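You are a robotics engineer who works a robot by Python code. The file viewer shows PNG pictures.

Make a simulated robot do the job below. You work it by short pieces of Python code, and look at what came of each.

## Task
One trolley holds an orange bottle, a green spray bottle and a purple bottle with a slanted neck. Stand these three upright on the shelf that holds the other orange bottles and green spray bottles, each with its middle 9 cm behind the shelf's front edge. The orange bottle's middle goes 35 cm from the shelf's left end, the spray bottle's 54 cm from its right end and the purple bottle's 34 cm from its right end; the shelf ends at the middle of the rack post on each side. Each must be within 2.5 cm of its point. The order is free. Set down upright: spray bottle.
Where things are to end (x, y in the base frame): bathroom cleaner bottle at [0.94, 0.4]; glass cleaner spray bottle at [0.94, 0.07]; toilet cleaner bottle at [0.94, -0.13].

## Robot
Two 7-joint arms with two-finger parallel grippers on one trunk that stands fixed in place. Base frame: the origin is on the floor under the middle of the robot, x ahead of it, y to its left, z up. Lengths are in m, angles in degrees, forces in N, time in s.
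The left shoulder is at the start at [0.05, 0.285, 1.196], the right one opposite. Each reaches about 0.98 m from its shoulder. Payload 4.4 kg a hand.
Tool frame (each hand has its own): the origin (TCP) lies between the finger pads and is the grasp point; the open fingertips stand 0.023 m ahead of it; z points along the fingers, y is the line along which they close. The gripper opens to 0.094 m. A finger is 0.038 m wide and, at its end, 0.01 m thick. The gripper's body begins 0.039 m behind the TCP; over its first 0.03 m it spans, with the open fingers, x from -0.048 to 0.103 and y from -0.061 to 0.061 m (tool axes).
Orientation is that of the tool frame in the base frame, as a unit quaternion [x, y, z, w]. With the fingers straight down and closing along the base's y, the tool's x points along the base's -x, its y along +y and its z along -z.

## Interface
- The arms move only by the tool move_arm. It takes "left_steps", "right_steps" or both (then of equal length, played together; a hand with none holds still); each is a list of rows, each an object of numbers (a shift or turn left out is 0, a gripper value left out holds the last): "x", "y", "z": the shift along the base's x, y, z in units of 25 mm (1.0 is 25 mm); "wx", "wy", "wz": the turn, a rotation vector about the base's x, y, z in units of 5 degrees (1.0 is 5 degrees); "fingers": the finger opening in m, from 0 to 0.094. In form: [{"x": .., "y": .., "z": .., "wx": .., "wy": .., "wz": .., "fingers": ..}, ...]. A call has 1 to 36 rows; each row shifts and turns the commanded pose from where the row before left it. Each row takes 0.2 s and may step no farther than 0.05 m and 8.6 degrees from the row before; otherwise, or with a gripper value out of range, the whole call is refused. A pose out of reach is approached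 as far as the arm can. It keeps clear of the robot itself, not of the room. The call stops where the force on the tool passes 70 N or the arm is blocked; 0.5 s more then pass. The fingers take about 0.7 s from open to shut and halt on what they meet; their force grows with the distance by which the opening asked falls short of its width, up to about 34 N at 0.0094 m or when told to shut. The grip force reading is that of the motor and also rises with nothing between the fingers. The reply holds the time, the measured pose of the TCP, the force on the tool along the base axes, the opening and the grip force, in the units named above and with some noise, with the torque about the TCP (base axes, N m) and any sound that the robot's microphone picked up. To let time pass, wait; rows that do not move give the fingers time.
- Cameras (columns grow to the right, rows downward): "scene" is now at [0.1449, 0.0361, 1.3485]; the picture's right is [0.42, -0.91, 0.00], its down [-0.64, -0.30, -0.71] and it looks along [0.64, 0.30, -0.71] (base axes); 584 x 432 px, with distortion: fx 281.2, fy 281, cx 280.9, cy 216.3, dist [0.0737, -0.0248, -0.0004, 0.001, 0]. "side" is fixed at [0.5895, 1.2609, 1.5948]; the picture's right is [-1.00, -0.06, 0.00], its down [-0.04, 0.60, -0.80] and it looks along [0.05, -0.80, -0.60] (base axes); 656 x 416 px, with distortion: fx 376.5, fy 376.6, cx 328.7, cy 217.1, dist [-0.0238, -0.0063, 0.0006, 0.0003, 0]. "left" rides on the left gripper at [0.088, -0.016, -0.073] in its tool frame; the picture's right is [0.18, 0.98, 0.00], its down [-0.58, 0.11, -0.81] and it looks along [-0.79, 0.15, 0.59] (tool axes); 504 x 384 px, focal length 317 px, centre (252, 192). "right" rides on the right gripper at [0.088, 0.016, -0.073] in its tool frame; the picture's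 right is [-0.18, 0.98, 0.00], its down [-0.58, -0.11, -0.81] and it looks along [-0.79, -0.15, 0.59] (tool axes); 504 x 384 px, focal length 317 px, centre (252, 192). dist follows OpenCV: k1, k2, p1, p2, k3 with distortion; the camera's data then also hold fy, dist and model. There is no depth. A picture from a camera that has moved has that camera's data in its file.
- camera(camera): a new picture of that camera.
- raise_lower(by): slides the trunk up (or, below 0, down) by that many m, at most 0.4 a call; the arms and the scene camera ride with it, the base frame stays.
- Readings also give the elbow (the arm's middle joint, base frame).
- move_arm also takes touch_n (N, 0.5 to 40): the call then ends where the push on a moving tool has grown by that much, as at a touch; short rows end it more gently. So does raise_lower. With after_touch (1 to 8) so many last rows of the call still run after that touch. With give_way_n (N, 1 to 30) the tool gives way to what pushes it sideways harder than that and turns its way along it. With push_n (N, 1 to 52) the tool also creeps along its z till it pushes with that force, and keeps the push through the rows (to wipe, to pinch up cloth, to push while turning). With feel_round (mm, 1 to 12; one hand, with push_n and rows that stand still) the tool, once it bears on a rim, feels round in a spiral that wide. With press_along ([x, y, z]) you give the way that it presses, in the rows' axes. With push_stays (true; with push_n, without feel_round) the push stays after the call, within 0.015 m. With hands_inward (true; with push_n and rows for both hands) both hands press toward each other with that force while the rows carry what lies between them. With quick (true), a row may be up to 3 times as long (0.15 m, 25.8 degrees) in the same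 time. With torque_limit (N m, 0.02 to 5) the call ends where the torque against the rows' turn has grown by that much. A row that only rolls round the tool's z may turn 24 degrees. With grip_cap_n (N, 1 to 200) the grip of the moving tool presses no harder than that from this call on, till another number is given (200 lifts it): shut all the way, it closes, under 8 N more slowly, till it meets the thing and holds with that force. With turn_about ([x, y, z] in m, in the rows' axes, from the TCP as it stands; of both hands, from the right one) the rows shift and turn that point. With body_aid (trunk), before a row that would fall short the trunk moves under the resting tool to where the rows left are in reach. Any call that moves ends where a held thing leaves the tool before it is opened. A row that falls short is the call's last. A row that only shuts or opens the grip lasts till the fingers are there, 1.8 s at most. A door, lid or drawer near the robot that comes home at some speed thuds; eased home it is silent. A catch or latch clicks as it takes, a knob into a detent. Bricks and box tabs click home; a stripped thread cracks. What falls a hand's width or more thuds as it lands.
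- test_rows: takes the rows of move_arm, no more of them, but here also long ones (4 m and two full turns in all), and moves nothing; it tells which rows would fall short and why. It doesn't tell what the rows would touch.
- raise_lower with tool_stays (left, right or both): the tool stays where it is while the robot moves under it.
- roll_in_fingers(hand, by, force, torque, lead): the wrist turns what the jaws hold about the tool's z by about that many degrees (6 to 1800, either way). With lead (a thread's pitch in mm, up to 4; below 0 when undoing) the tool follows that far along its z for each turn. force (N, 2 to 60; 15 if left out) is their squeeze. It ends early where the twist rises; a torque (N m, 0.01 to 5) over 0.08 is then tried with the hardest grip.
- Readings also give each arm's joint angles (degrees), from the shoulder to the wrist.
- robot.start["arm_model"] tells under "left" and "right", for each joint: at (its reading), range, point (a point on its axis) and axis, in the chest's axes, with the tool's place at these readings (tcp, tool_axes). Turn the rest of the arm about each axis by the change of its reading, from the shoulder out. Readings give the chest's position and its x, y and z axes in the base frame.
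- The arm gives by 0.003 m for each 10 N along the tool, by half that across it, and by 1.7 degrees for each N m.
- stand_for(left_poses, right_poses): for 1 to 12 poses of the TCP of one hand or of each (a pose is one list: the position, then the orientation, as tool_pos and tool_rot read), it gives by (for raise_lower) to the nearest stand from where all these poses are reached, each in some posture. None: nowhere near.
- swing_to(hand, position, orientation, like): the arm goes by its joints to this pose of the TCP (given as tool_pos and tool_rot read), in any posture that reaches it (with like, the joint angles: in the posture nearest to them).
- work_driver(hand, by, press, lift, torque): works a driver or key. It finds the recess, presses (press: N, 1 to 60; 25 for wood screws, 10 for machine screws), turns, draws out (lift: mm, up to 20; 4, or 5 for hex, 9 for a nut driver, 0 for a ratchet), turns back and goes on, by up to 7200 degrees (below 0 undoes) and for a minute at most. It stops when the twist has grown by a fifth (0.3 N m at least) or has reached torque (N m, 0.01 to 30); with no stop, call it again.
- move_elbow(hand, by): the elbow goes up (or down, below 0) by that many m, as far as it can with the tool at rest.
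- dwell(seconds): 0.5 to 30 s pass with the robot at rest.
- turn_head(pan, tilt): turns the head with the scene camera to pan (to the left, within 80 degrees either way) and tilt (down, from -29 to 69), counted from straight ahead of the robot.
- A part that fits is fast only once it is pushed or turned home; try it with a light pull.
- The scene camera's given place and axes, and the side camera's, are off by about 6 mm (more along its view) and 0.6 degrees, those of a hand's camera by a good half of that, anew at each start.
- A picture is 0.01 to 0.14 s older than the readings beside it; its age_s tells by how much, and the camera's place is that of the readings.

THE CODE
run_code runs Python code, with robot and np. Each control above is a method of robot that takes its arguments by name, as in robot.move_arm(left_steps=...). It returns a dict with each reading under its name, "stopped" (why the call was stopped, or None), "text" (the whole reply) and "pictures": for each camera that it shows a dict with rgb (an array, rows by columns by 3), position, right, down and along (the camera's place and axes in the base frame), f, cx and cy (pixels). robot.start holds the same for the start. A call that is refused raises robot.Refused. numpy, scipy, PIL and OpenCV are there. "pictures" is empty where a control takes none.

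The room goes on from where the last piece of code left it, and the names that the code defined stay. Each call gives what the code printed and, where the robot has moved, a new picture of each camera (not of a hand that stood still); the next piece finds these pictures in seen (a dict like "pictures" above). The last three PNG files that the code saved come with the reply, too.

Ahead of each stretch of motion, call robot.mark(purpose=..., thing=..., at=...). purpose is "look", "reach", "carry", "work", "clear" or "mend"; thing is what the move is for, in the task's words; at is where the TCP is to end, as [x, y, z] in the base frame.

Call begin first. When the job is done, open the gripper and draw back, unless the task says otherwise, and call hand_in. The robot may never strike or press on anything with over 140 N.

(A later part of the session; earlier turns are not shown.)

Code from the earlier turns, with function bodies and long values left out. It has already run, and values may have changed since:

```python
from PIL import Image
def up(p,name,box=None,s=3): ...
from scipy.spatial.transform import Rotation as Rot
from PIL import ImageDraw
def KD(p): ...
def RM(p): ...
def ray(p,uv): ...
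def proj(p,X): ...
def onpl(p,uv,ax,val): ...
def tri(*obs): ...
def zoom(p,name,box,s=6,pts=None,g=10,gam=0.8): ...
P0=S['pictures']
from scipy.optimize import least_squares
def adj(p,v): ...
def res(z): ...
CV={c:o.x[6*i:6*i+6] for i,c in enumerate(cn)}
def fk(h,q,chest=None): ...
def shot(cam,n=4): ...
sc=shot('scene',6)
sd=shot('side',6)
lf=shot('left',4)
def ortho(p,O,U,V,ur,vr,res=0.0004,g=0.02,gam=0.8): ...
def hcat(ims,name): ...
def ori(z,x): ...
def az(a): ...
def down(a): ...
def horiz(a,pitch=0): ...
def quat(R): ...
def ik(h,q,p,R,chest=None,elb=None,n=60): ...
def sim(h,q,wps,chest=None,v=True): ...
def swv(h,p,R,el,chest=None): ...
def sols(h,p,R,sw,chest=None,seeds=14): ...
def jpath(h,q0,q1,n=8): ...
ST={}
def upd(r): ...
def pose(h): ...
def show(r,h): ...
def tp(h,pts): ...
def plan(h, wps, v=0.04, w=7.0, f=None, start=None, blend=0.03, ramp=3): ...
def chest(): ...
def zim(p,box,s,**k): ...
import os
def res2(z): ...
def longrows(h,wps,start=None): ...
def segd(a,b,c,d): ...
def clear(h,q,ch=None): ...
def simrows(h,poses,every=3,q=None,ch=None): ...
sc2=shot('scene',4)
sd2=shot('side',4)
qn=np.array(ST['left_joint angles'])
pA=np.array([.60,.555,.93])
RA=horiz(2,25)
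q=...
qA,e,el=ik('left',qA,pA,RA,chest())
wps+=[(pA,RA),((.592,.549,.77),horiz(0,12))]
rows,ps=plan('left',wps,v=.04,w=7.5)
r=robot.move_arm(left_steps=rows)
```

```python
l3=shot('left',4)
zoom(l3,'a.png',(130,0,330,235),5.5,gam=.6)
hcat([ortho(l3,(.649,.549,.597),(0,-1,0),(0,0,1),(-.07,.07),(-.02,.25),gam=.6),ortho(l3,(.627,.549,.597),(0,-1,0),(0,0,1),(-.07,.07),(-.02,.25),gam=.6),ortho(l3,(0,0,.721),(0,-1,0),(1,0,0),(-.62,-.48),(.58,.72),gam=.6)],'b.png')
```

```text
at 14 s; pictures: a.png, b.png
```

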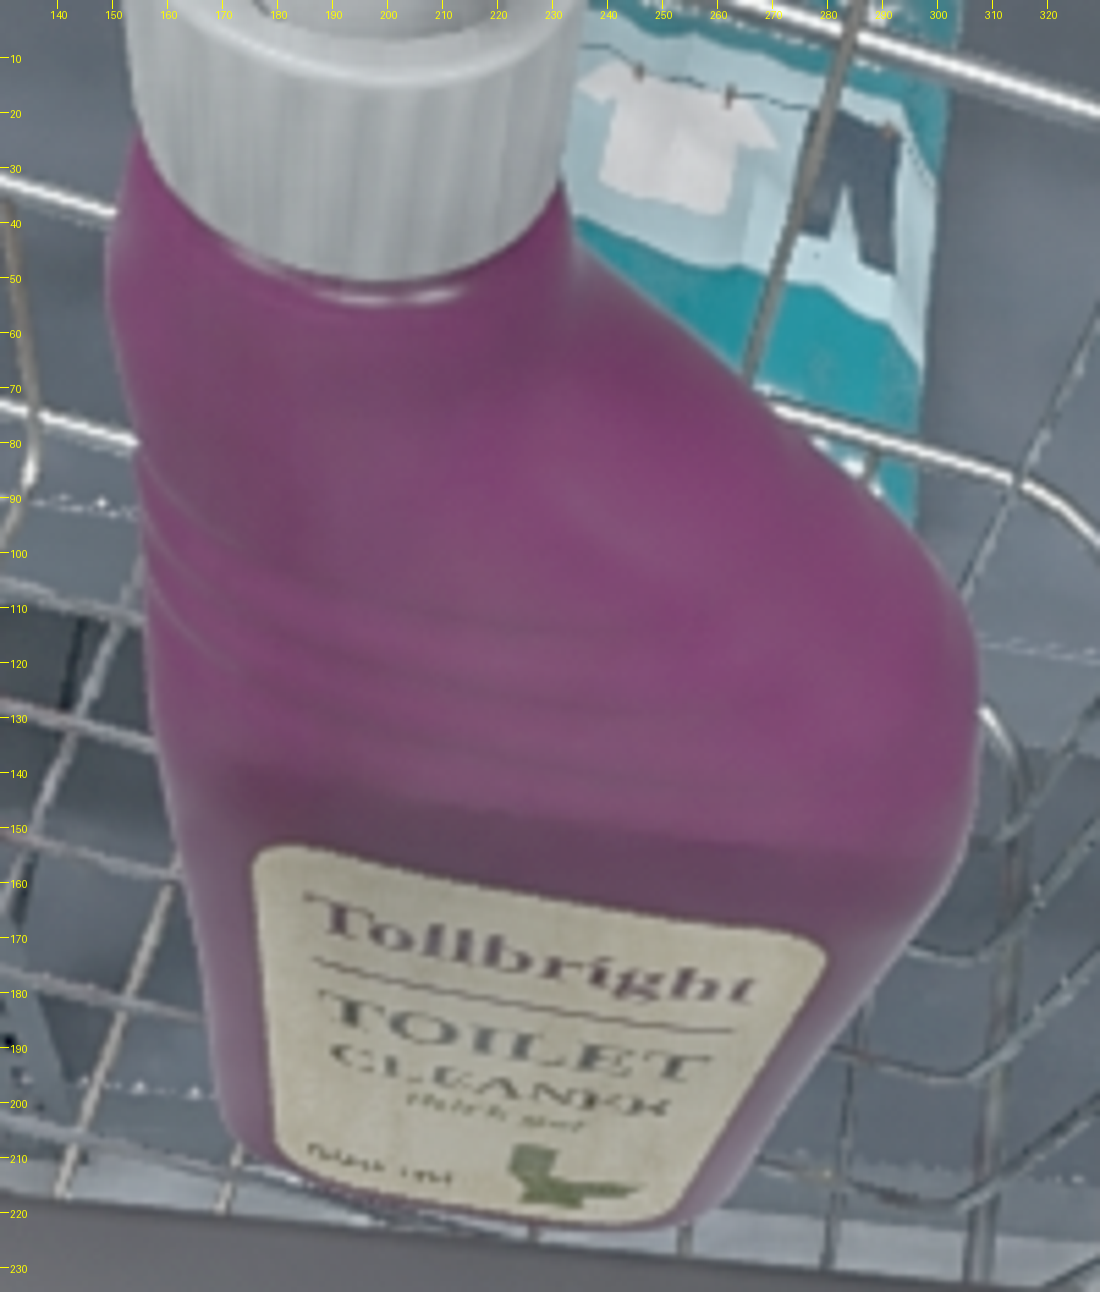

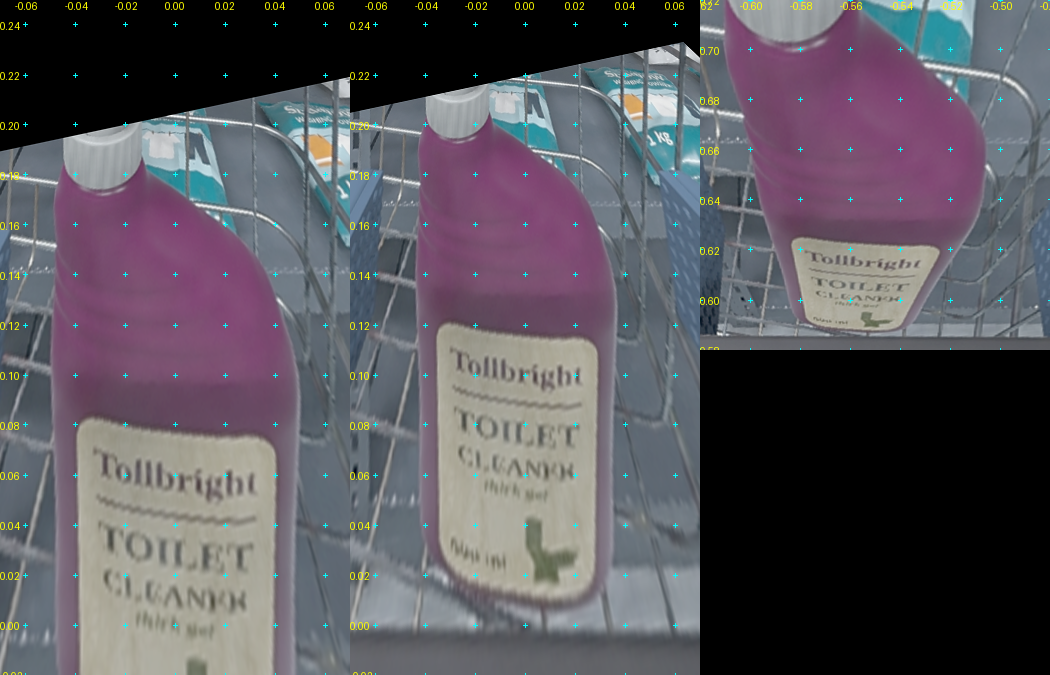

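```python
import matplotlib; matplotlib.use('Agg'); import matplotlib.pyplot as plt
from scipy.ndimage import map_coordinates
def prof(p,c,z0,z1,rng=.07):
    c=np.array(c);d=c-p['position'][:2];d/=np.linalg.norm(d);n=np.array([-d[1],d[0]])
    us=np.arange(-rng,rng,.00025);zs=np.linspace(z0,z1,25)
    X=np.array([[*(c+u*n),z] for z in zs for u in us]);uv=proj(p,X)
    v=np.stack([map_coordinates(p['rgb'][...,k].astype(float),[uv[:,1],uv[:,0]],order=1) for k in range(3)],-1).reshape(len(zs),-1,3)
    return us,np.median(v,0),n
def readj(p0_,key,rgb):
    q=adj(p0_,CV[key]);q['rgb']=rgb;return q
sc=readj(P0['scene'],'sc',sc['rgb']);sd=readj(P0['side'],'sd',sd['rgb']);lf=readj(P0['left'],'lf',lf['rgb'])
V={'l3':(l3,(.647,.549),.62,.68),'sc2':(sc2,(.647,.549),.62,.70),'sd2':(sd2,(.647,.549),.62,.68),'shelf':(sc,(1.197,-.13),.98,1.06),'lf':(lf,(.652,.539),.675,.70),'sc':(sc,(.652,.539),.62,.70),'sd':(sd,(.652,.539),.62,.68),'shelf2':(sd,(.965,.885),.97,1.03)}
fig,ax=plt.subplots(4,2,figsize=(16,12));PR={}
for a,(k,v) in zip(ax.ravel(),V.items()):
    us,c,n=prof(*v);PR[k]=(us,c,n)
    for j,col in enumerate('rgb'):a.plot(us*1000,c[:,j],col)
    a.set_title(k);a.set_xticks(np.arange(-70,71,10));a.set_xticks(np.arange(-70,71,2),minor=True);a.grid(which='both',alpha=.4)
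plt.tight_layout();plt.savefig('a.png',dpi=95)
```

```text
Traceback (most recent call last):
  File "code30", line 2, in <module>
    import matplotlib; matplotlib.use('Agg'); import matplotlib.pyplot as plt
    ^^^^^^^^^^^^^^^^^
ModuleNotFoundError: No module named 'matplotlib'
at 14 s; pictures: none, as the robot has not moved
```

```python
from scipy.ndimage import map_coordinates
def prof(p,c,z0,z1,rng=.07):
    c=np.array(c);d=c-p['position'][:2];d/=np.linalg.norm(d);n=np.array([-d[1],d[0]])
    us=np.arange(-rng,rng,.00025);zs=np.linspace(z0,z1,25)
    X=np.array([[*(c+u*n),z] for z in zs for u in us]);uv=proj(p,X)
    v=np.stack([map_coordinates(p['rgb'][...,k].astype(float),[uv[:,1],uv[:,0]],order=1) for k in range(3)],-1).reshape(len(zs),-1,3)
    return us,np.median(v,0),n
def readj(p0_,key,rgb):
    q=adj(p0_,CV[key]);q['rgb']=rgb;return q
sc=readj(P0['scene'],'sc',sc['rgb']);sd=readj(P0['side'],'sd',sd['rgb']);lf=readj(P0['left'],'lf',lf['rgb'])
V={'l3':(l3,(.647,.549),.62,.68),'sc2':(sc2,(.647,.549),.62,.70),'sd2':(sd2,(.647,.549),.62,.68),'shelf':(sc,(1.197,-.13),.98,1.06),'lf':(lf,(.652,.539),.675,.70),'sc':(sc,(.652,.539),.62,.70),'sd':(sd,(.652,.539),.62,.68),'shelf2':(sd,(.965,.885),.97,1.03)}
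def plots(PR,name):
    im=Image.new('RGB',(1680,250*((len(PR)+1)//2)),'white');d=ImageDraw.Draw(im)
    for i,(k,(us,c,n)) in enumerate(PR.items()):
        ox=840*(i%2);oy=250*(i//2)
        for u in range(-68,70,2):
            x=ox+(u+70)*6;d.line([x,oy+12,x,oy+245],fill=(170,)*3 if u%10==0 else (232,)*3)
            if u%10==0:d.text((x-6,oy),str(u),fill='black')
        for j,col in enumerate(('red','green','blue')):d.line([(ox+(u*1000+70)*6,oy+245-1.3*v) for u,v in zip(us,c[:,j])],fill=col)
        d.text((ox+400,oy+200),k,fill='black')
    im.save(name)
PR={k:prof(*v) for k,v in V.items()};plots(PR,'a.png')
```

```text
at 14 s; pictures: a.png
```

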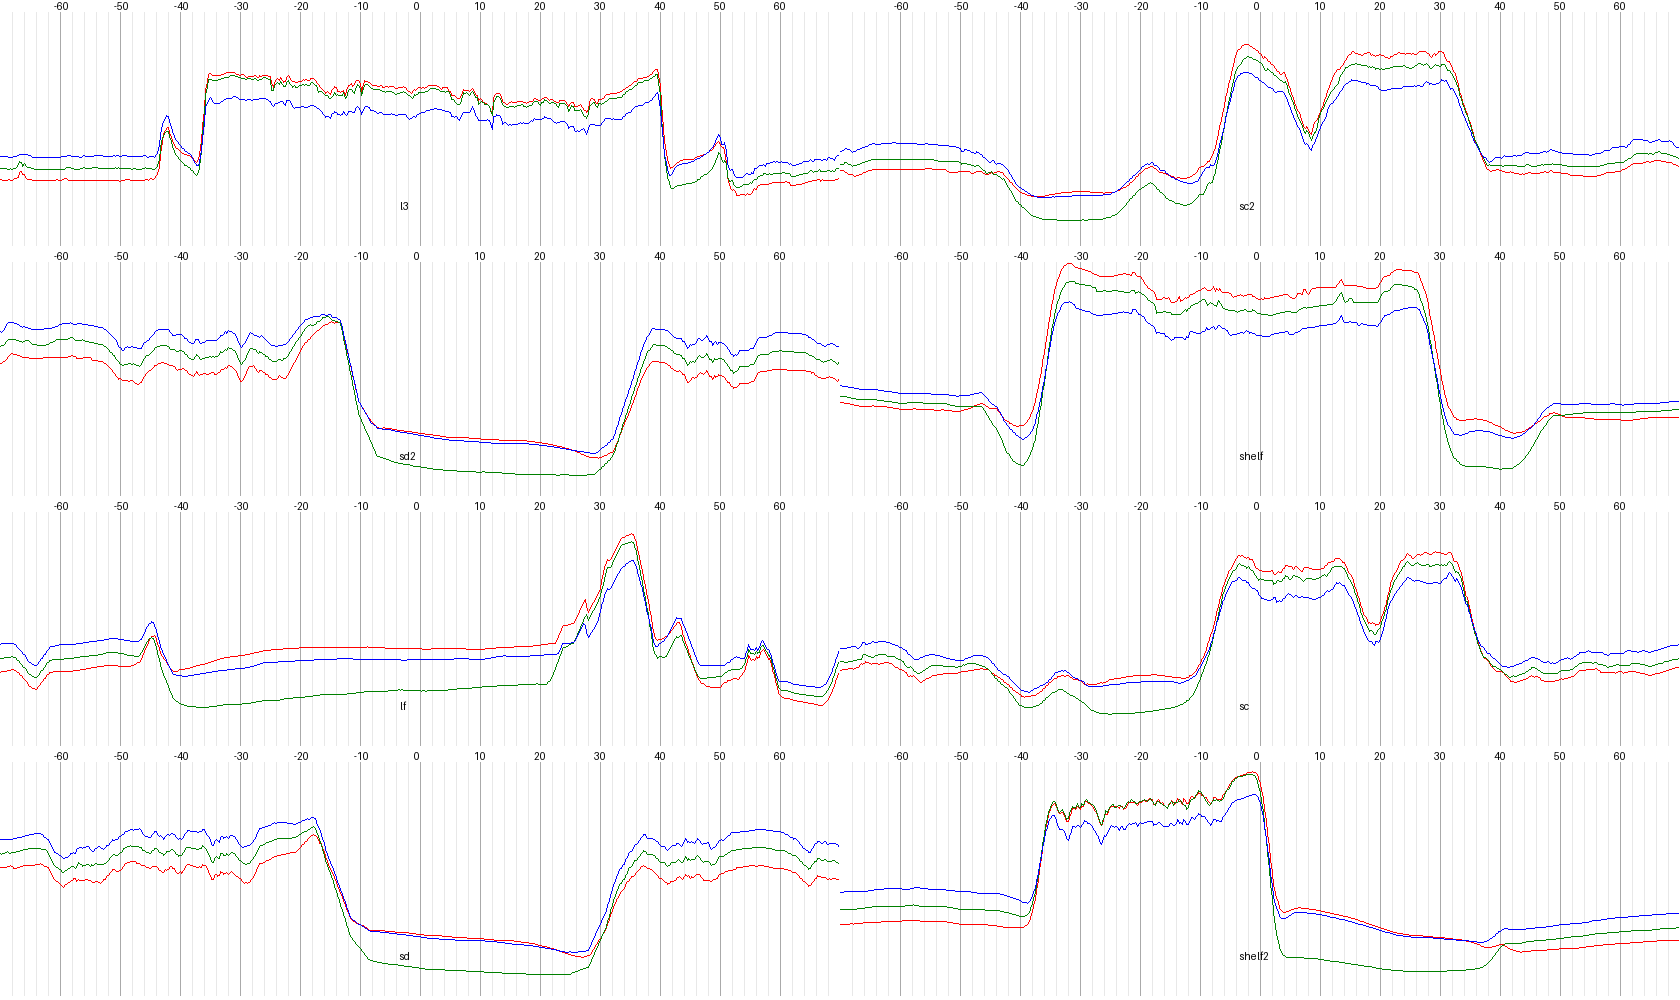

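```python
def sil_res(p,uv,O,Rb,a,b,n):
    # signed distance of a pixel's ray from the prism's outline, and the height of the tangent point
    o,d=ray(p,uv);o=Rb.T@(o-O);d=Rb.T@d
    m=np.array([-d[1],d[0]]);m/=np.linalg.norm(m);s=m@o[:2];q=n/(n-1)
    h=(abs(b*m[0])**q+abs(a*m[1])**q)**(1/q);t=-(o[:2]@d[:2])/(d[:2]@d[:2])
    return abs(s)-h,(o+t*d)[2]
def edgepts(k,us_,zs):
    p,c,_,_=V[k];n=PR[k][2];return [proj(p,[*(np.array(c)+u/1000*n),z])[0] for u in us_ for z in zs]
EL3=[(160.3,150),(163,165),(165.7,180),(168,195),(300.3,161),(293,172),(286.3,182),(279,192),(270,205)]
def RB(yaw,tx,ty): return Rot.from_euler('xyz',[tx,ty,0],degrees=True).as_matrix()@Rot.from_euler('z',yaw,degrees=True).as_matrix()
def fres(z):
    x,y,yaw,tx,ty,a,b,n,x0,y0,yaw0=z;r=[]
    O=np.array([x,y,.70]);Rb=RB(yaw,tx,ty)
    r+=[sil_res(l3,uv,O,Rb,a,b,n)[0]/.0005 for uv in EL3]
    r+=[sil_res(sc2,uv,O,Rb,a,b,n)[0]/.002 for uv in edgepts('sc2',(-41.5,37),(.66,))]
    r+=[sil_res(sd2,uv,O,Rb,a,b,n)[0]/.002 for uv in edgepts('sd2',(-20,34.5),(.65,))]
    O0=np.array([x0,y0,.70]);R0_=RB(yaw0,tx,ty)
    r+=[sil_res(lf,uv,O0,R0_,a,b,n)[0]/.001 for uv in edgepts('lf',(-46.5,45),(.69,))]
    r+=[sil_res(sc,uv,O0,R0_,a,b,n)[0]/.002 for uv in edgepts('sc',(-44,37),(.66,))]
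    r+=[sil_res(sd,uv,O0,R0_,a,b,n)[0]/.002 for uv in edgepts('sd',(-18,32),(.65,))]
    q=n/(n-1);r+=[(((a*.988)**q+(b*.156)**q)**(1/q)-.0445)/.0006]
    # the label's top edge is level on the bottle; the collar's middle
    A=[];
    for uv in [(183,153.3),(272,168.3)]:
        o,d=ray(l3,uv);o=Rb.T@(o-O);d=Rb.T@d;A.append(o+d*(-b*.93-o[0])/d[0])
    r+=[(A[0][2]-A[1][2])/.0005,(A[0][2]-.021)/.003]
    r+=list((O+Rb@[0,.0285,.089]-[.6493,.5787,.788])[:2]/.002)
    r+=[(n-3.5)/1,(yaw0)/3,(tx+.4)/1,(ty+2.5)/1.5]
    return np.array(r)
of=least_squares(fres,[.651,.549,-3,0,-2.5,.044,.024,3.5,.655,.539,0],x_scale=[.001,.001,1,1,1,.001,.001,1,.001,.001,1])
print(of.x.round(4),fres(of.x).round(1))
zoom(l3,'a.png',(130,120,330,235),7,gam=.6,pts=EL3+[(183,153.3),(272,168.3)])
```

```text
[ 0.65    0.5517 -3.1827 -0.3341 -2.1794  0.0445  0.0253  3.7184  0.6555
  0.5391  0.0765] [ 0.2  0.  -0.2  0.3 -0.5 -0.1  0.3  0.1  0.3 -0.4 -0.1 -0.7  0.8  0.9
  0.5 -0.9  0.3 -1.1  0.   1.1 -0.  -0.9 -0.6  1.   0.2  0.   0.1  0.2]
at 14 s; pictures: a.png
```

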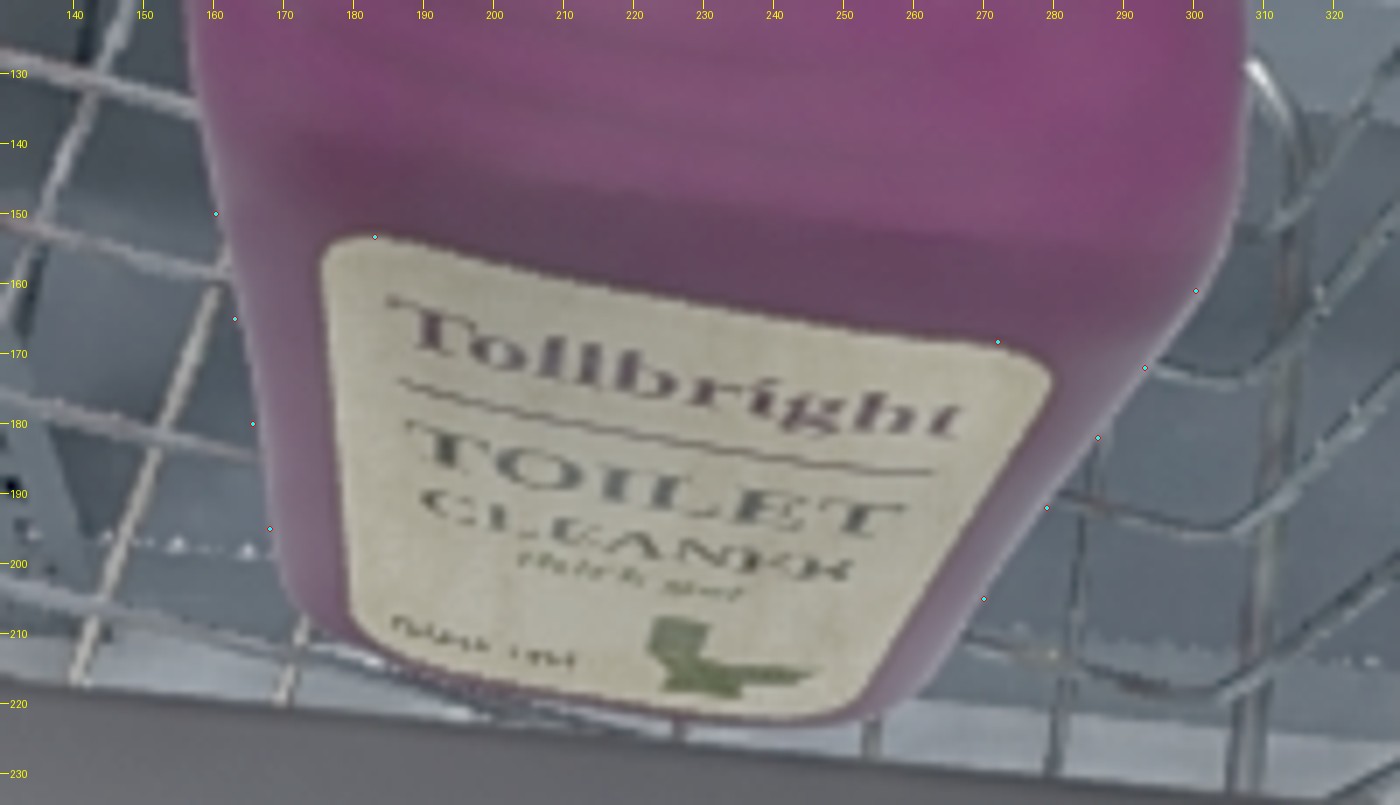

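```python
RG=horiz(-3.2,9);cP=np.array([.650,.5517,.708]);dG=az(-3.2)
rows,ps=plan('left',[(cP-dG*.056+[0,0,.02],RG),(cP-dG*.045+[0,0,.002],RG)],v=.02,blend=.008,ramp=2)
simrows('left',ps,2);print(len(rows),robot.test_rows(left_steps=rows)['text'])
r=robot.move_arm(left_steps=rows);show(r,'left')
print(clear('left',ST['left_joint angles'],chest()))
l4=shot('left',3)
zoom(l4,'a.png',(30,0,470,250),3.5,gam=.6,g=20)
```

```text
0 [0.59  0.553 0.771] [  66.   68. -119.   90.  -61.  -46.  -26.] 0.000 [0.2  0.67 1.11] {'upper': ('handle', 0.069), 'fore': ('wallR1', 0.037), 'hand': ('wallR1', 0.029)}
2 [0.594 0.554 0.735] [  62.   64. -119.   83.  -67.  -50.  -19.] 0.000 [0.22 0.65 1.09] {'upper': ('handle', 0.06), 'fore': ('flap', 0.047), 'hand': ('wallR2', 0.035)}
4 [0.605 0.554 0.71 ] [  60.   60. -119.   77.  -68.  -51.  -16.] 0.000 [0.24 0.64 1.07] {'upper': ('handle', 0.059), 'fore': ('wallR2', 0.04), 'hand': ('wallR2', 0.027)}
5 every row is in reach
t 15.7 stop None | left [0.6049 0.5555 0.7104] x [ 0.155 -0.011  0.988] z [ 0.986 -0.054 -0.155] F [0.4, 0.1, 1.0] M [-0.02, -0.01, 0.01] w 0.094 0.1 q [59.1, 60.2, -117.6, 77.3, -68.6, -50.2, -16.2] elb [0.2373, 0.6403, 1.0691] chest 1.1928
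   > left joints allow a turn about the tool's z of: [160.0, -190.0]
{'upper': ('handle', 0.055), 'fore': ('wallR2', 0.042), 'hand': ('wallR2', 0.028)}
at 16 s; pictures: scene, left, side, a.png
```

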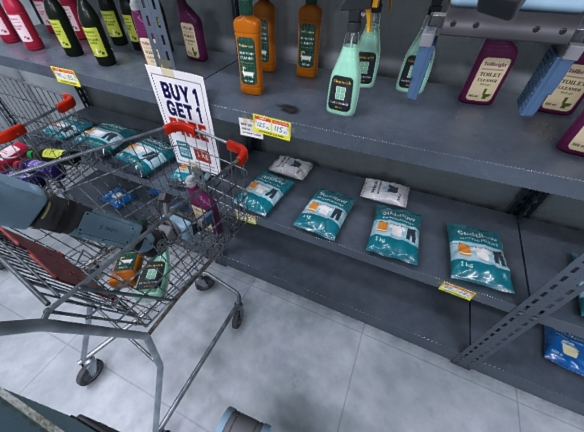

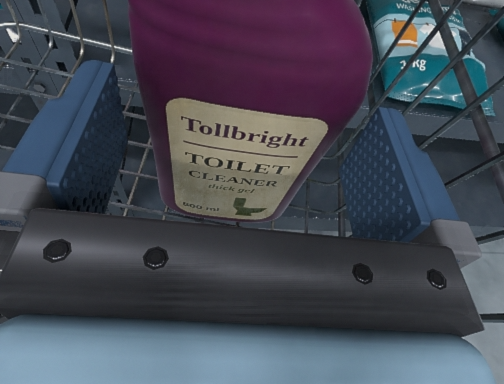

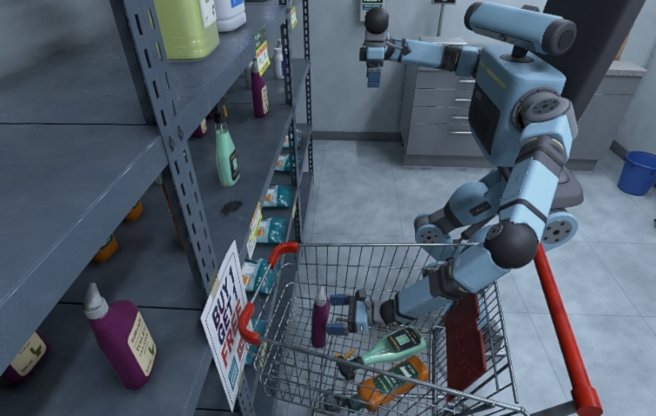

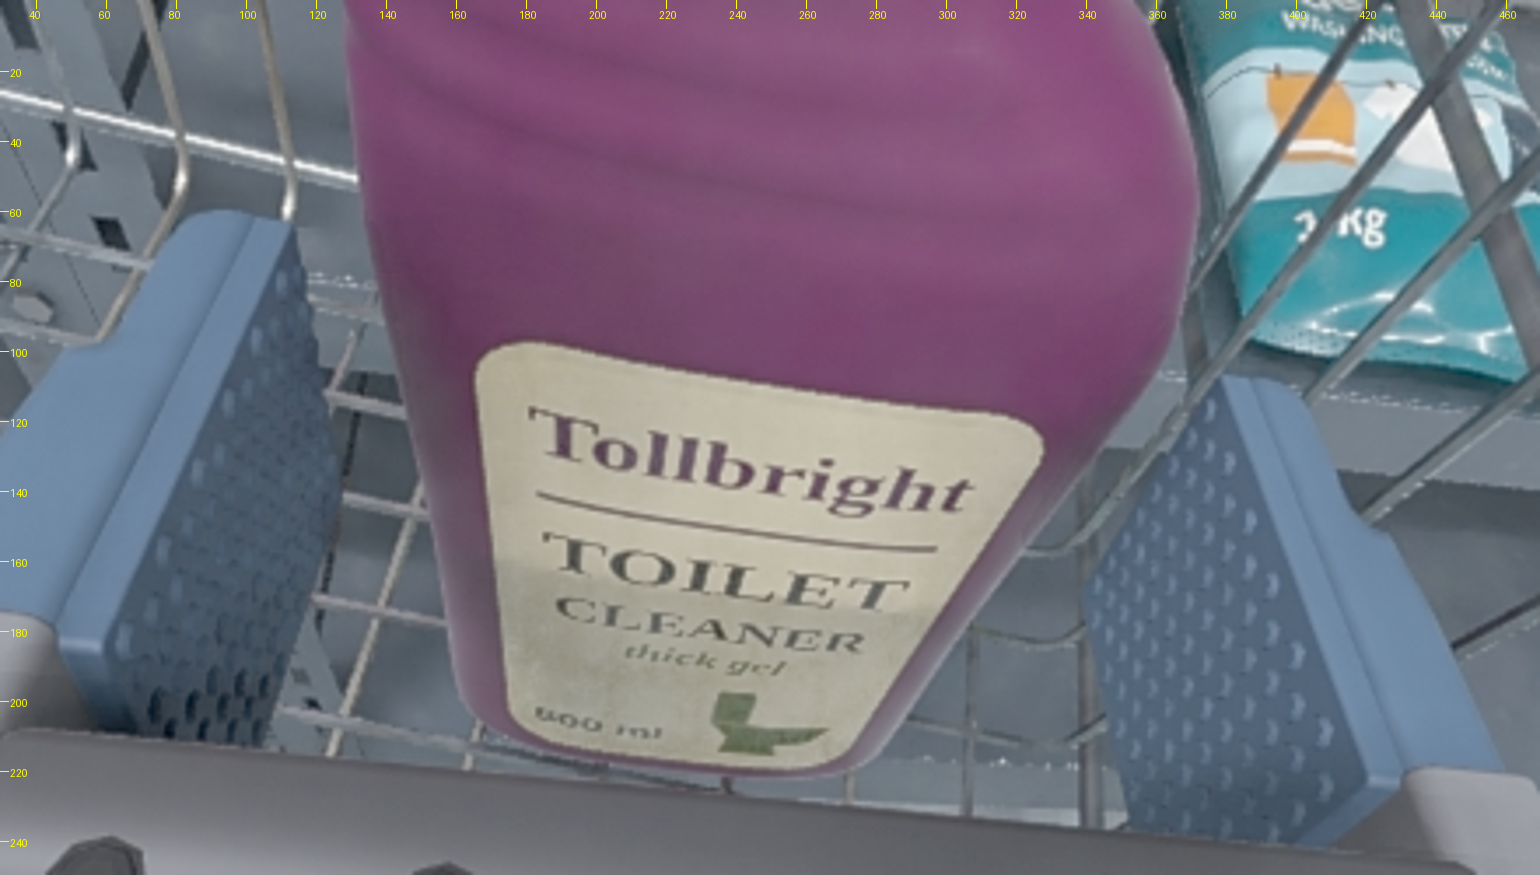

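```python
EL4=[(139,85),(144.3,110),(150.3,135),(154.8,160),(158.5,185),(357.5,107),(340,130),(322,155),(304,180),(289,203)]
print('line ends',tri((l3,(186.3,174)),(l4,(182.7,140.5))),tri((l3,(262.7,187)),(l4,(296.7,156.3))),tri((l3,(245.5,215.5)),(l4,(266,207.5))))
def fres4(z):
    x,y,yaw,tx,ty,a,b,n=z[:8];O=np.array([x,y,.70]);Rb=RB(yaw,tx,ty)
    r=list(fres(z))+[sil_res(l4,uv,O,Rb,a,b,n)[0]/.0004 for uv in EL4]
    A=[]
    for uv in [(182.7,140.5),(296.7,156.3)]:
        o,d=ray(l4,uv);o=Rb.T@(o-O);d=Rb.T@d;A.append(o+d*(-b*.97-o[0])/d[0])
    r+=[(A[0][2]-A[1][2])/.0004,(A[0][1]+A[1][1])/.001]
    return np.array(r)
of4=least_squares(fres4,of.x,x_scale=[.001,.001,1,1,1,.001,.001,1,.001,.001,1])
print(of4.x.round(4),fres4(of4.x).round(1))
p,R=pose('left');print('middle in tool frame',R.T@(np.array([*of4.x[:2],.70])-p))
```

```text
line ends (array([0.6242, 0.5782, 0.6978]), [0.0002, 0.0002]) (array([0.6232, 0.5289, 0.6943]), [0.0005, 0.0005]) (array([0.6208, 0.5315, 0.6439]), [0.0005, 0.0005])
[ 0.6508  0.5516 -3.496  -0.3097 -1.9086  0.0452  0.0254  3.0551  0.6559
  0.5395  0.8773] [ 1.2  1.   0.7  1.   1.2  1.6  1.9  1.6  1.7 -0.1  0.7 -0.4  0.7  0.8
  0.5 -0.4  0.6 -0.9  0.1  1.6 -1.1 -1.5  0.1  0.9 -0.4  0.3  0.1  0.4
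  0.2 -0.3 -1.7 -1.5 -0.1 -0.7 -1.6 -1.7 -1.9 -0.   1.3  1. ]
middle in tool frame [-0.00313301  0.00134798  0.04705625]
at 16 s; pictures: none, as the robot has not moved
```

```python
cP=np.array([.6508,.5516,.709]);dG=az(-3.3);RG=horiz(-3.3,9)
rows,ps=plan('left',[(cP-dG*.038,RG),(cP-dG*.010,RG)],v=.008,blend=.002,ramp=2)
print(len(rows))
r=robot.move_arm(left_steps=rows);show(r,'left')
l5=shot('left',3)
zoom(l5,'a.png',(30,0,470,250),3.5,gam=.6,g=20)
```

```text
6
t 17.2 stop None | left [0.642  0.5516 0.7109] x [ 0.156 -0.011  0.988] z [ 0.986 -0.054 -0.157] F [0.1, -0.5, 0.0] M [0.03, 0.01, -0.01] w 0.094 0.1 q [60.5, 56.5, -117.7, 72.1, -67.8, -47.8, -14.3] elb [0.2605, 0.625, 1.0617] chest 1.1927
   > left joints allow a turn about the tool's z of: [160.0, -190.0]
at 17 s; pictures: scene, left, side, a.png
```

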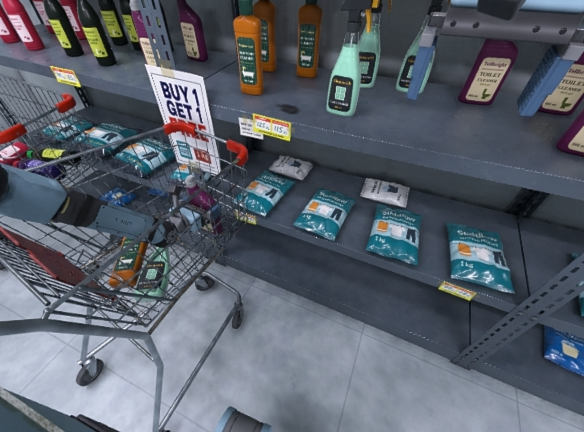

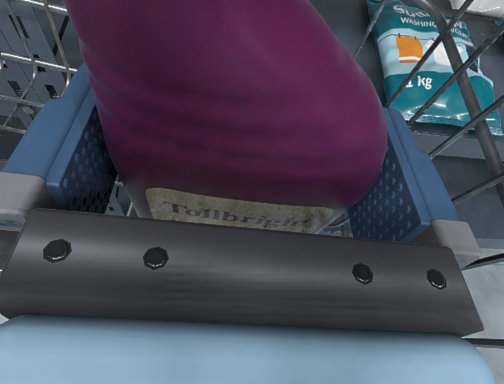

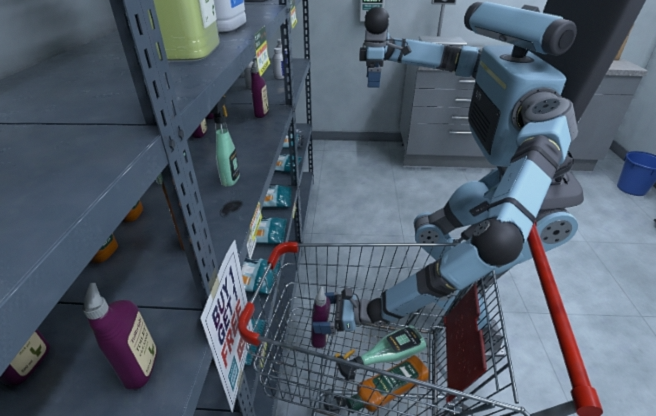

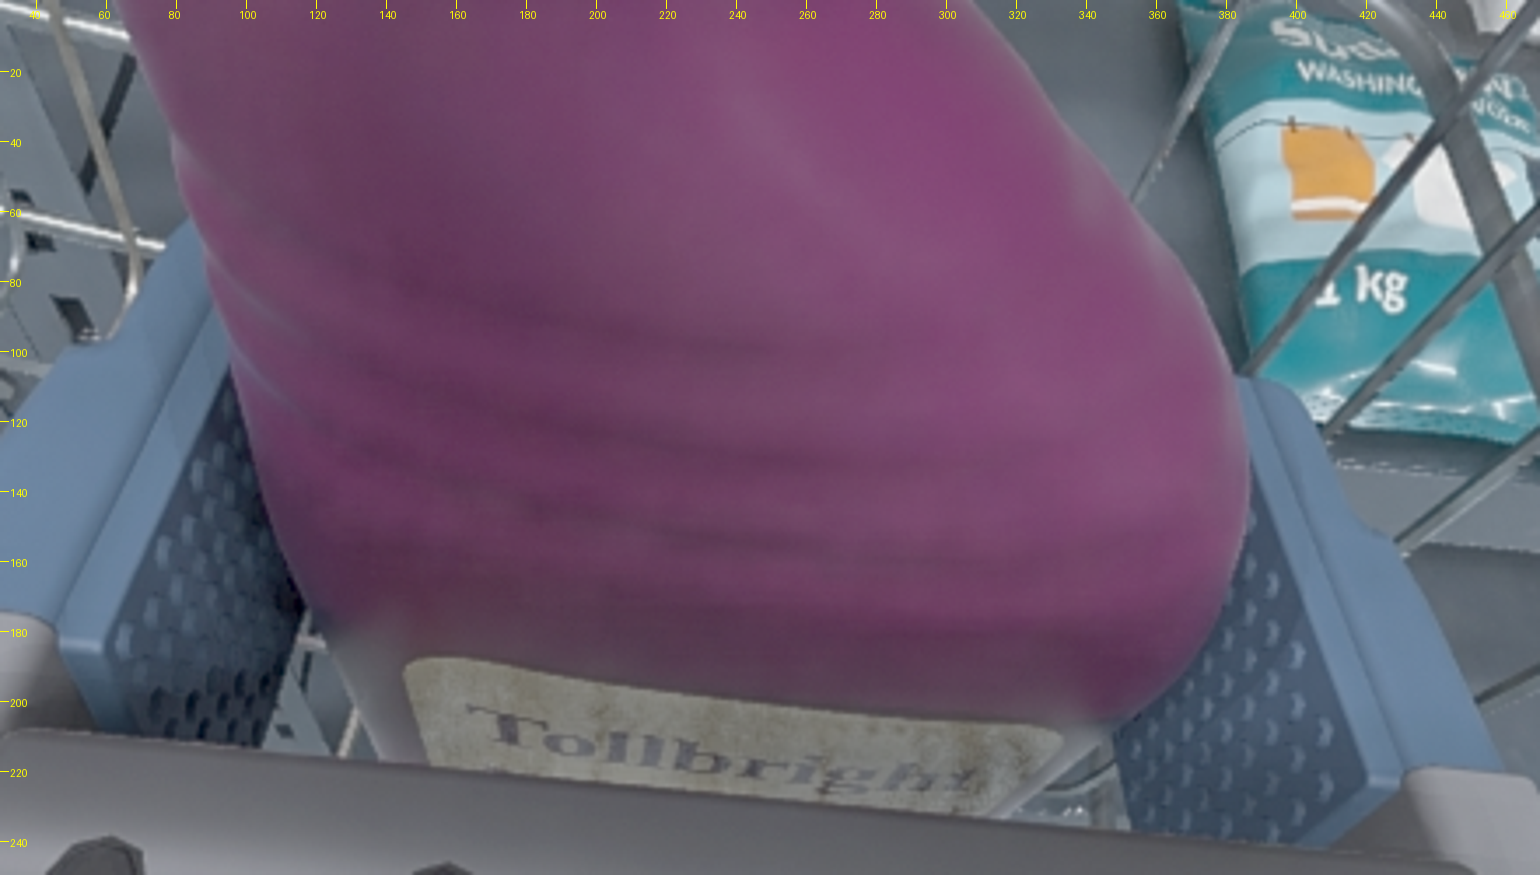

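```python
print('T of label',tri((l4,(181,116.5)),(l5,(163,201.5)),(l3,(184.5,162.5))),'label top',tri((l4,(240,108)),(l5,(238,199.5))))
r=robot.move_arm(left_steps=[{'fingers':0.0}]);show(r,'left')
l6=shot('left',2)
robot.mark(purpose='carry',thing='purple bottle with a slanted neck',at=[.927,-.125,1.06])
r=robot.move_arm(left_steps=[{'z':.15},{'z':.35},{'z':.4},{'z':.3},{},{}]);show(r,'left')
```

```text
T of label (array([0.6244, 0.5788, 0.7122]), [0.0001, 0.0003, 0.0002]) label top (array([0.6207, 0.5579, 0.7242]), [0.0011, 0.0011])
t 18.5 stop None | left [0.6421 0.5516 0.7108] x [ 0.156 -0.007  0.988] z [ 0.986 -0.053 -0.157] F [-0.9, 1.4, -0.6] M [-0.08, -0.02, 0.0] w 0.0909 33.4 q [60.4, 56.5, -117.7, 72.1, -67.8, -47.8, -14.1] elb [0.2605, 0.625, 1.0617] chest 1.1927
   > left joints allow a turn about the tool's z of: [160.0, -190.0]
t 19.8 stop None | left [0.6423 0.55   0.7381] x [ 0.159 -0.009  0.987] z [ 0.986 -0.055 -0.159] F [-0.5, -0.8, -5.1] M [0.01, 0.09, -0.01] w 0.0909 33.7 q [62.8, 59.7, -116.6, 77.1, -66.6, -45.7, -17.6] elb [0.2474, 0.64, 1.0796] chest 1.1927
   > left joints allow a turn about the tool's z of: [160.0, -190.0]
at 20 s; pictures: scene, left, side
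```

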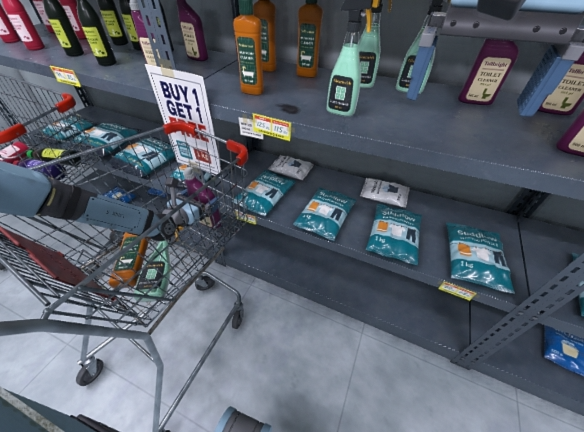

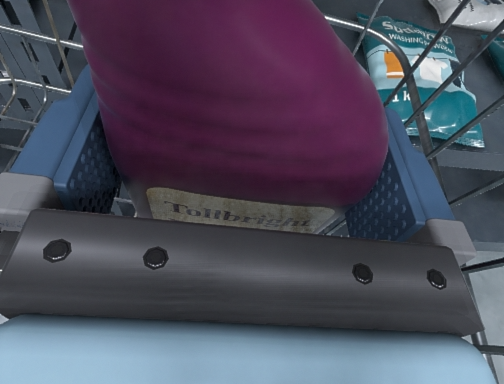

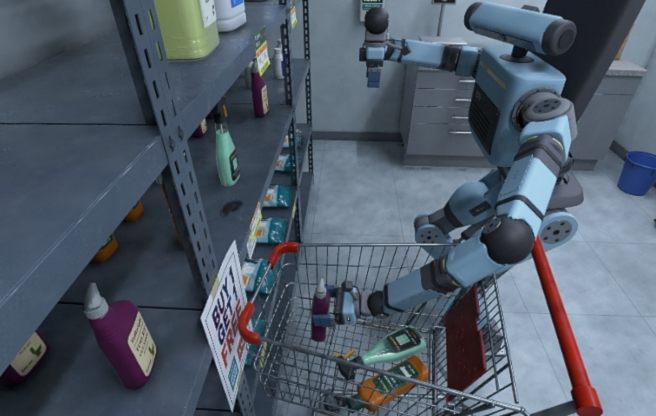

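```python
rt=readj(P0['right'],'rt',P0['right']['rgb'])
print('right post',onpl(sc,(519.5,313),0,.846),onpl(sc,(533,318),0,.846),onpl(rt,(108,61.5),0,.846),onpl(rt,(119.5,59.5),0,.846))
print('left post',onpl(sd,(171,143),0,.846),onpl(sd,(180,133),0,.846))
RP=horiz(-22,11);cT=np.array([.94,-.13,1.06]);dP=az(-22)
pP=cT-az(-25)*.010-dP*.008;print('TCP at place',pP)
p,R=pose('left')
wps=[((.645,.555,.90),horiz(-3.3,9)),((.66,.53,1.07),horiz(-5,10)),((.72,.25,1.11),horiz(-15,11)),(pP-dP*.14+[0,0,.04],RP),(pP-dP*.012+[0,0,.018],RP)]
rows,ps=plan('left',wps,v=.039,blend=.04,ramp=4)
qe=simrows('left',ps,3)
pr,Rr=pose('right');rr_,psr=plan('right',[((.47,-.24,1.18),Rr)],v=.02)
print(len(rows),len(rr_));rr_+= [{}]*(len(rows)-len(rr_))
print(robot.test_rows(left_steps=rows[:36],right_steps=rr_[:36])['text'])
print(ik('left',qe,pP,RP,chest()))
```

```text
right post [ 0.846      -0.45467019  0.47373879] [ 0.846      -0.48979451  0.47217857] [ 0.846      -0.49185387  0.46359089] [ 0.846      -0.4563308   0.46409378]
left post [0.846      0.76557534 1.34819658] [0.846      0.72991231 1.34779483]
TCP at place [ 0.92351945 -0.12277696  1.06      ]
0 [0.642 0.55  0.748] [  64.   60. -117.   78.  -66.  -45.  -18.] 0.000 [0.25 0.64 1.09] {'upper': ('handle', 0.071), 'fore': ('wallR1', 0.047), 'hand': ('wallR1', 0.039)}
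3 [0.644 0.553 0.835] [  72.   69. -115.   89.  -62.  -38.  -27.] 0.000 [0.21 0.67 1.13] {'upper': ('handle', 0.086), 'fore': ('wallR1', 0.063), 'hand': ('wallR1', 0.046)}
6 [0.65  0.547 0.95 ] [  84.   76. -113.   99.  -47.  -28.  -43.] 0.000 [0.17 0.69 1.17] {'upper': ('handle', 0.115), 'fore': ('rimR', 0.085), 'hand': ('rimR', 0.07)}
9 [0.661 0.52  1.053] [  99.   78. -117.  106.  -19.  -23.  -69.] 0.000 [0.15 0.69 1.2 ] {'upper': ('handle', 0.14), 'fore': ('handle', 0.144), 'hand': ('rimR', 0.137)}
12 [0.683 0.423 1.085] [ 104.   69. -119.  109.   -7.  -29.  -76.] 0.000 [0.21 0.67 1.22] {'upper': ('handle', 0.147), 'fore': ('rimR', 0.174), 'hand': ('rimR', 0.156)}
15 [0.707 0.311 1.101] [ 105.   57. -118.  109.   -2.  -36.  -76.] 0.000 [0.29 0.63 1.25] {'upper': ('handle', 0.156), 'fore': ('rimR', 0.213), 'hand': ('shelf', 0.198)}
18 [0.732 0.199 1.108] [ 104.   43. -116.  105.    2.  -42.  -75.] 0.000 [0.36 0.56 1.26] {'upper': ('handle', 0.167), 'fore': ('rimR', 0.255), 'hand': ('shelf', 0.184)}
21 [0.758 0.086 1.105] [ 102.   28. -114.   96.    6.  -44.  -75.] 0.000 [0.42 0.47 1.26] {'upper': ('handle', 0.176), 'fore': ('shelf', 0.254), 'hand': ('shelf', 0.163)}
24 [ 0.786 -0.026  1.101] [  99.   14. -112.   83.    9.  -43.  -75.] 0.000 [0.46 0.37 1.25] {'upper': ('handle', 0.183), 'fore': ('shelf', 0.228), 'hand': ('shelf', 0.142)}
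27 [ 0.86  -0.097  1.088] [  95.   -0. -112.   57.   12.  -31.  -78.] 0.000 [0.47 0.26 1.22] {'upper': ('handle', 0.187), 'fore': ('shelf', 0.166), 'hand': ('shelf', 0.096)}
30 [ 0.912 -0.118  1.078] [  91.  -11. -115.   33.   19.  -19.  -83.] 0.000 [0.46 0.19 1.19] {'upper': ('handle', 0.189), 'fore': ('shelf', 0.129), 'hand': ('shelf', 0.08)}
31 14
every row is in reach
(array([  87.4457534 ,  -15.47005708, -116.14734847,   22.89685842,
         20.50436408,  -14.26280681,  -84.81207891]), np.float64(2.478653281051295e-05), array([0.4493842 , 0.15596836, 1.16611123]))
at 20 s; pictures: scene, side
```

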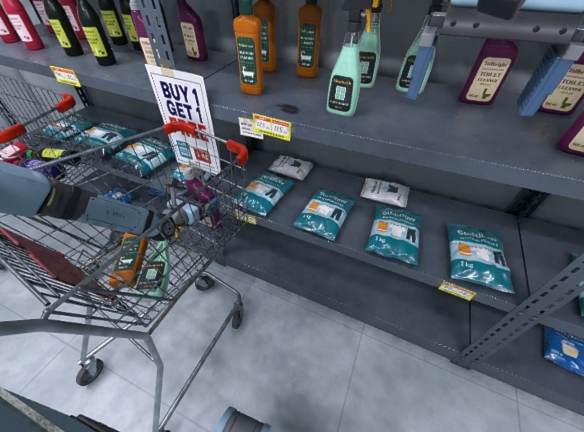

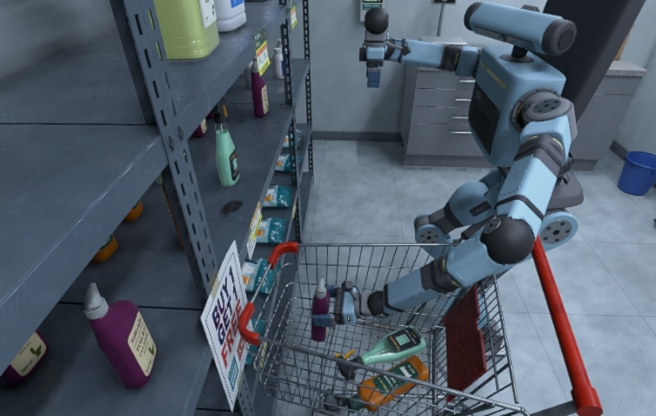

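```python
r=robot.move_arm(left_steps=rows,right_steps=rr_);show(r,'left');print(r['right_tool_pos'],r['right_joint angles'])
```

```text
t 26.5 stop None | left [ 0.9115 -0.1175  1.0792] x [ 0.175 -0.071  0.982] z [ 0.911 -0.367 -0.189] F [-0.1, 0.8, -5.4] M [0.03, 0.05, 0.02] w 0.0909 33.1 q [91.7, -10.8, -115.6, 33.9, 19.8, -19.5, -82.8] elb [0.4586, 0.1904, 1.1897] chest 1.1884
   > left joints allow a turn about the tool's z of: [120.0, -230.0]
   > right joints allow a turn about the tool's z of: [290.0, -60.0]
[0.4714, -0.2404, 1.183] [104.6, 51.5, -83.2, 119.1, -72.9, 101.3, -110.1]
at 26 s; pictures: scene, right, left, side
```

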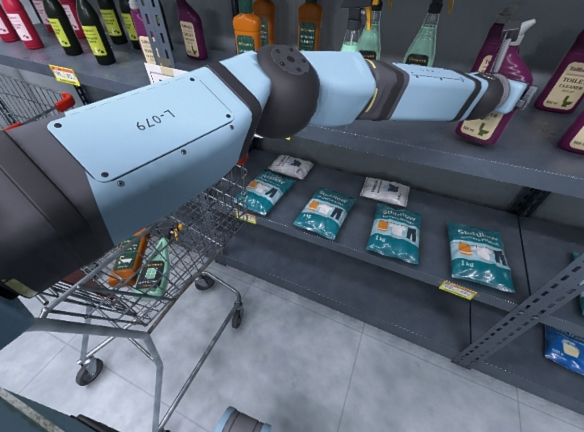

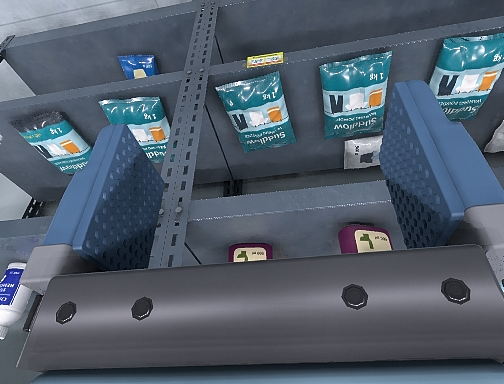

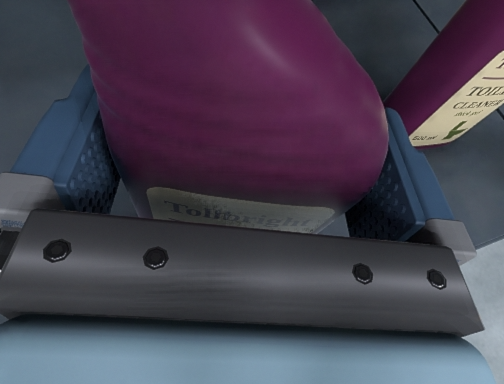

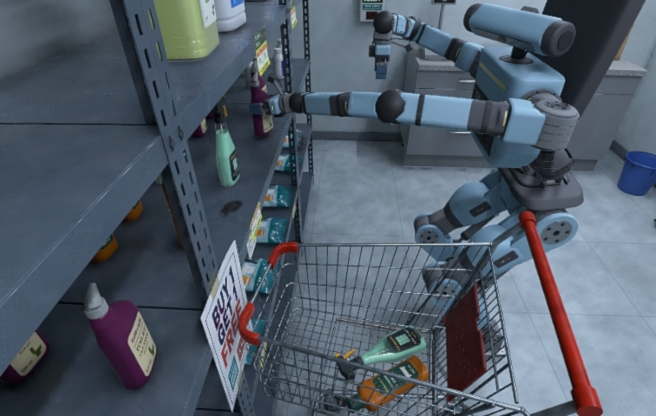

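```python
s3=shot('scene',4);d3=shot('side',4)
p,R=pose('left')
def ring(c,Rb,a,b,h,n=3.2,N=16):
    t=np.linspace(0,2*np.pi,N,endpoint=False);x=b*np.sign(np.cos(t))*np.abs(np.cos(t))**(2/n);y=a*np.sign(np.sin(t))*np.abs(np.sin(t))**(2/n)
    return np.array(c)+np.c_[x,y,np.full(N,h)]@Rb.T
Rb=R@horiz(0,11).T;c=p+Rb@[.008,0,-.110];print(c,Rb[:,2])
pts=np.r_[ring(c,Rb,.045,.025,.003),ring(c,Rb,.045,.025,.12),[c+Rb@[0,.005,.228],c+Rb@[0,.028,.188]]]
ims=[zim(s3,(440,10,560,160),6,pts=proj(s3,pts)),zim(d3,(230,50,310,150),9,pts=proj(d3,pts))];os.remove('_t.png');hcat(ims,'a.png')
```

```text
[ 0.91908857 -0.12049271  0.96921156] [-1.53291008e-03  1.83461965e-05  9.99998825e-01]
at 26 s; pictures: a.png
```

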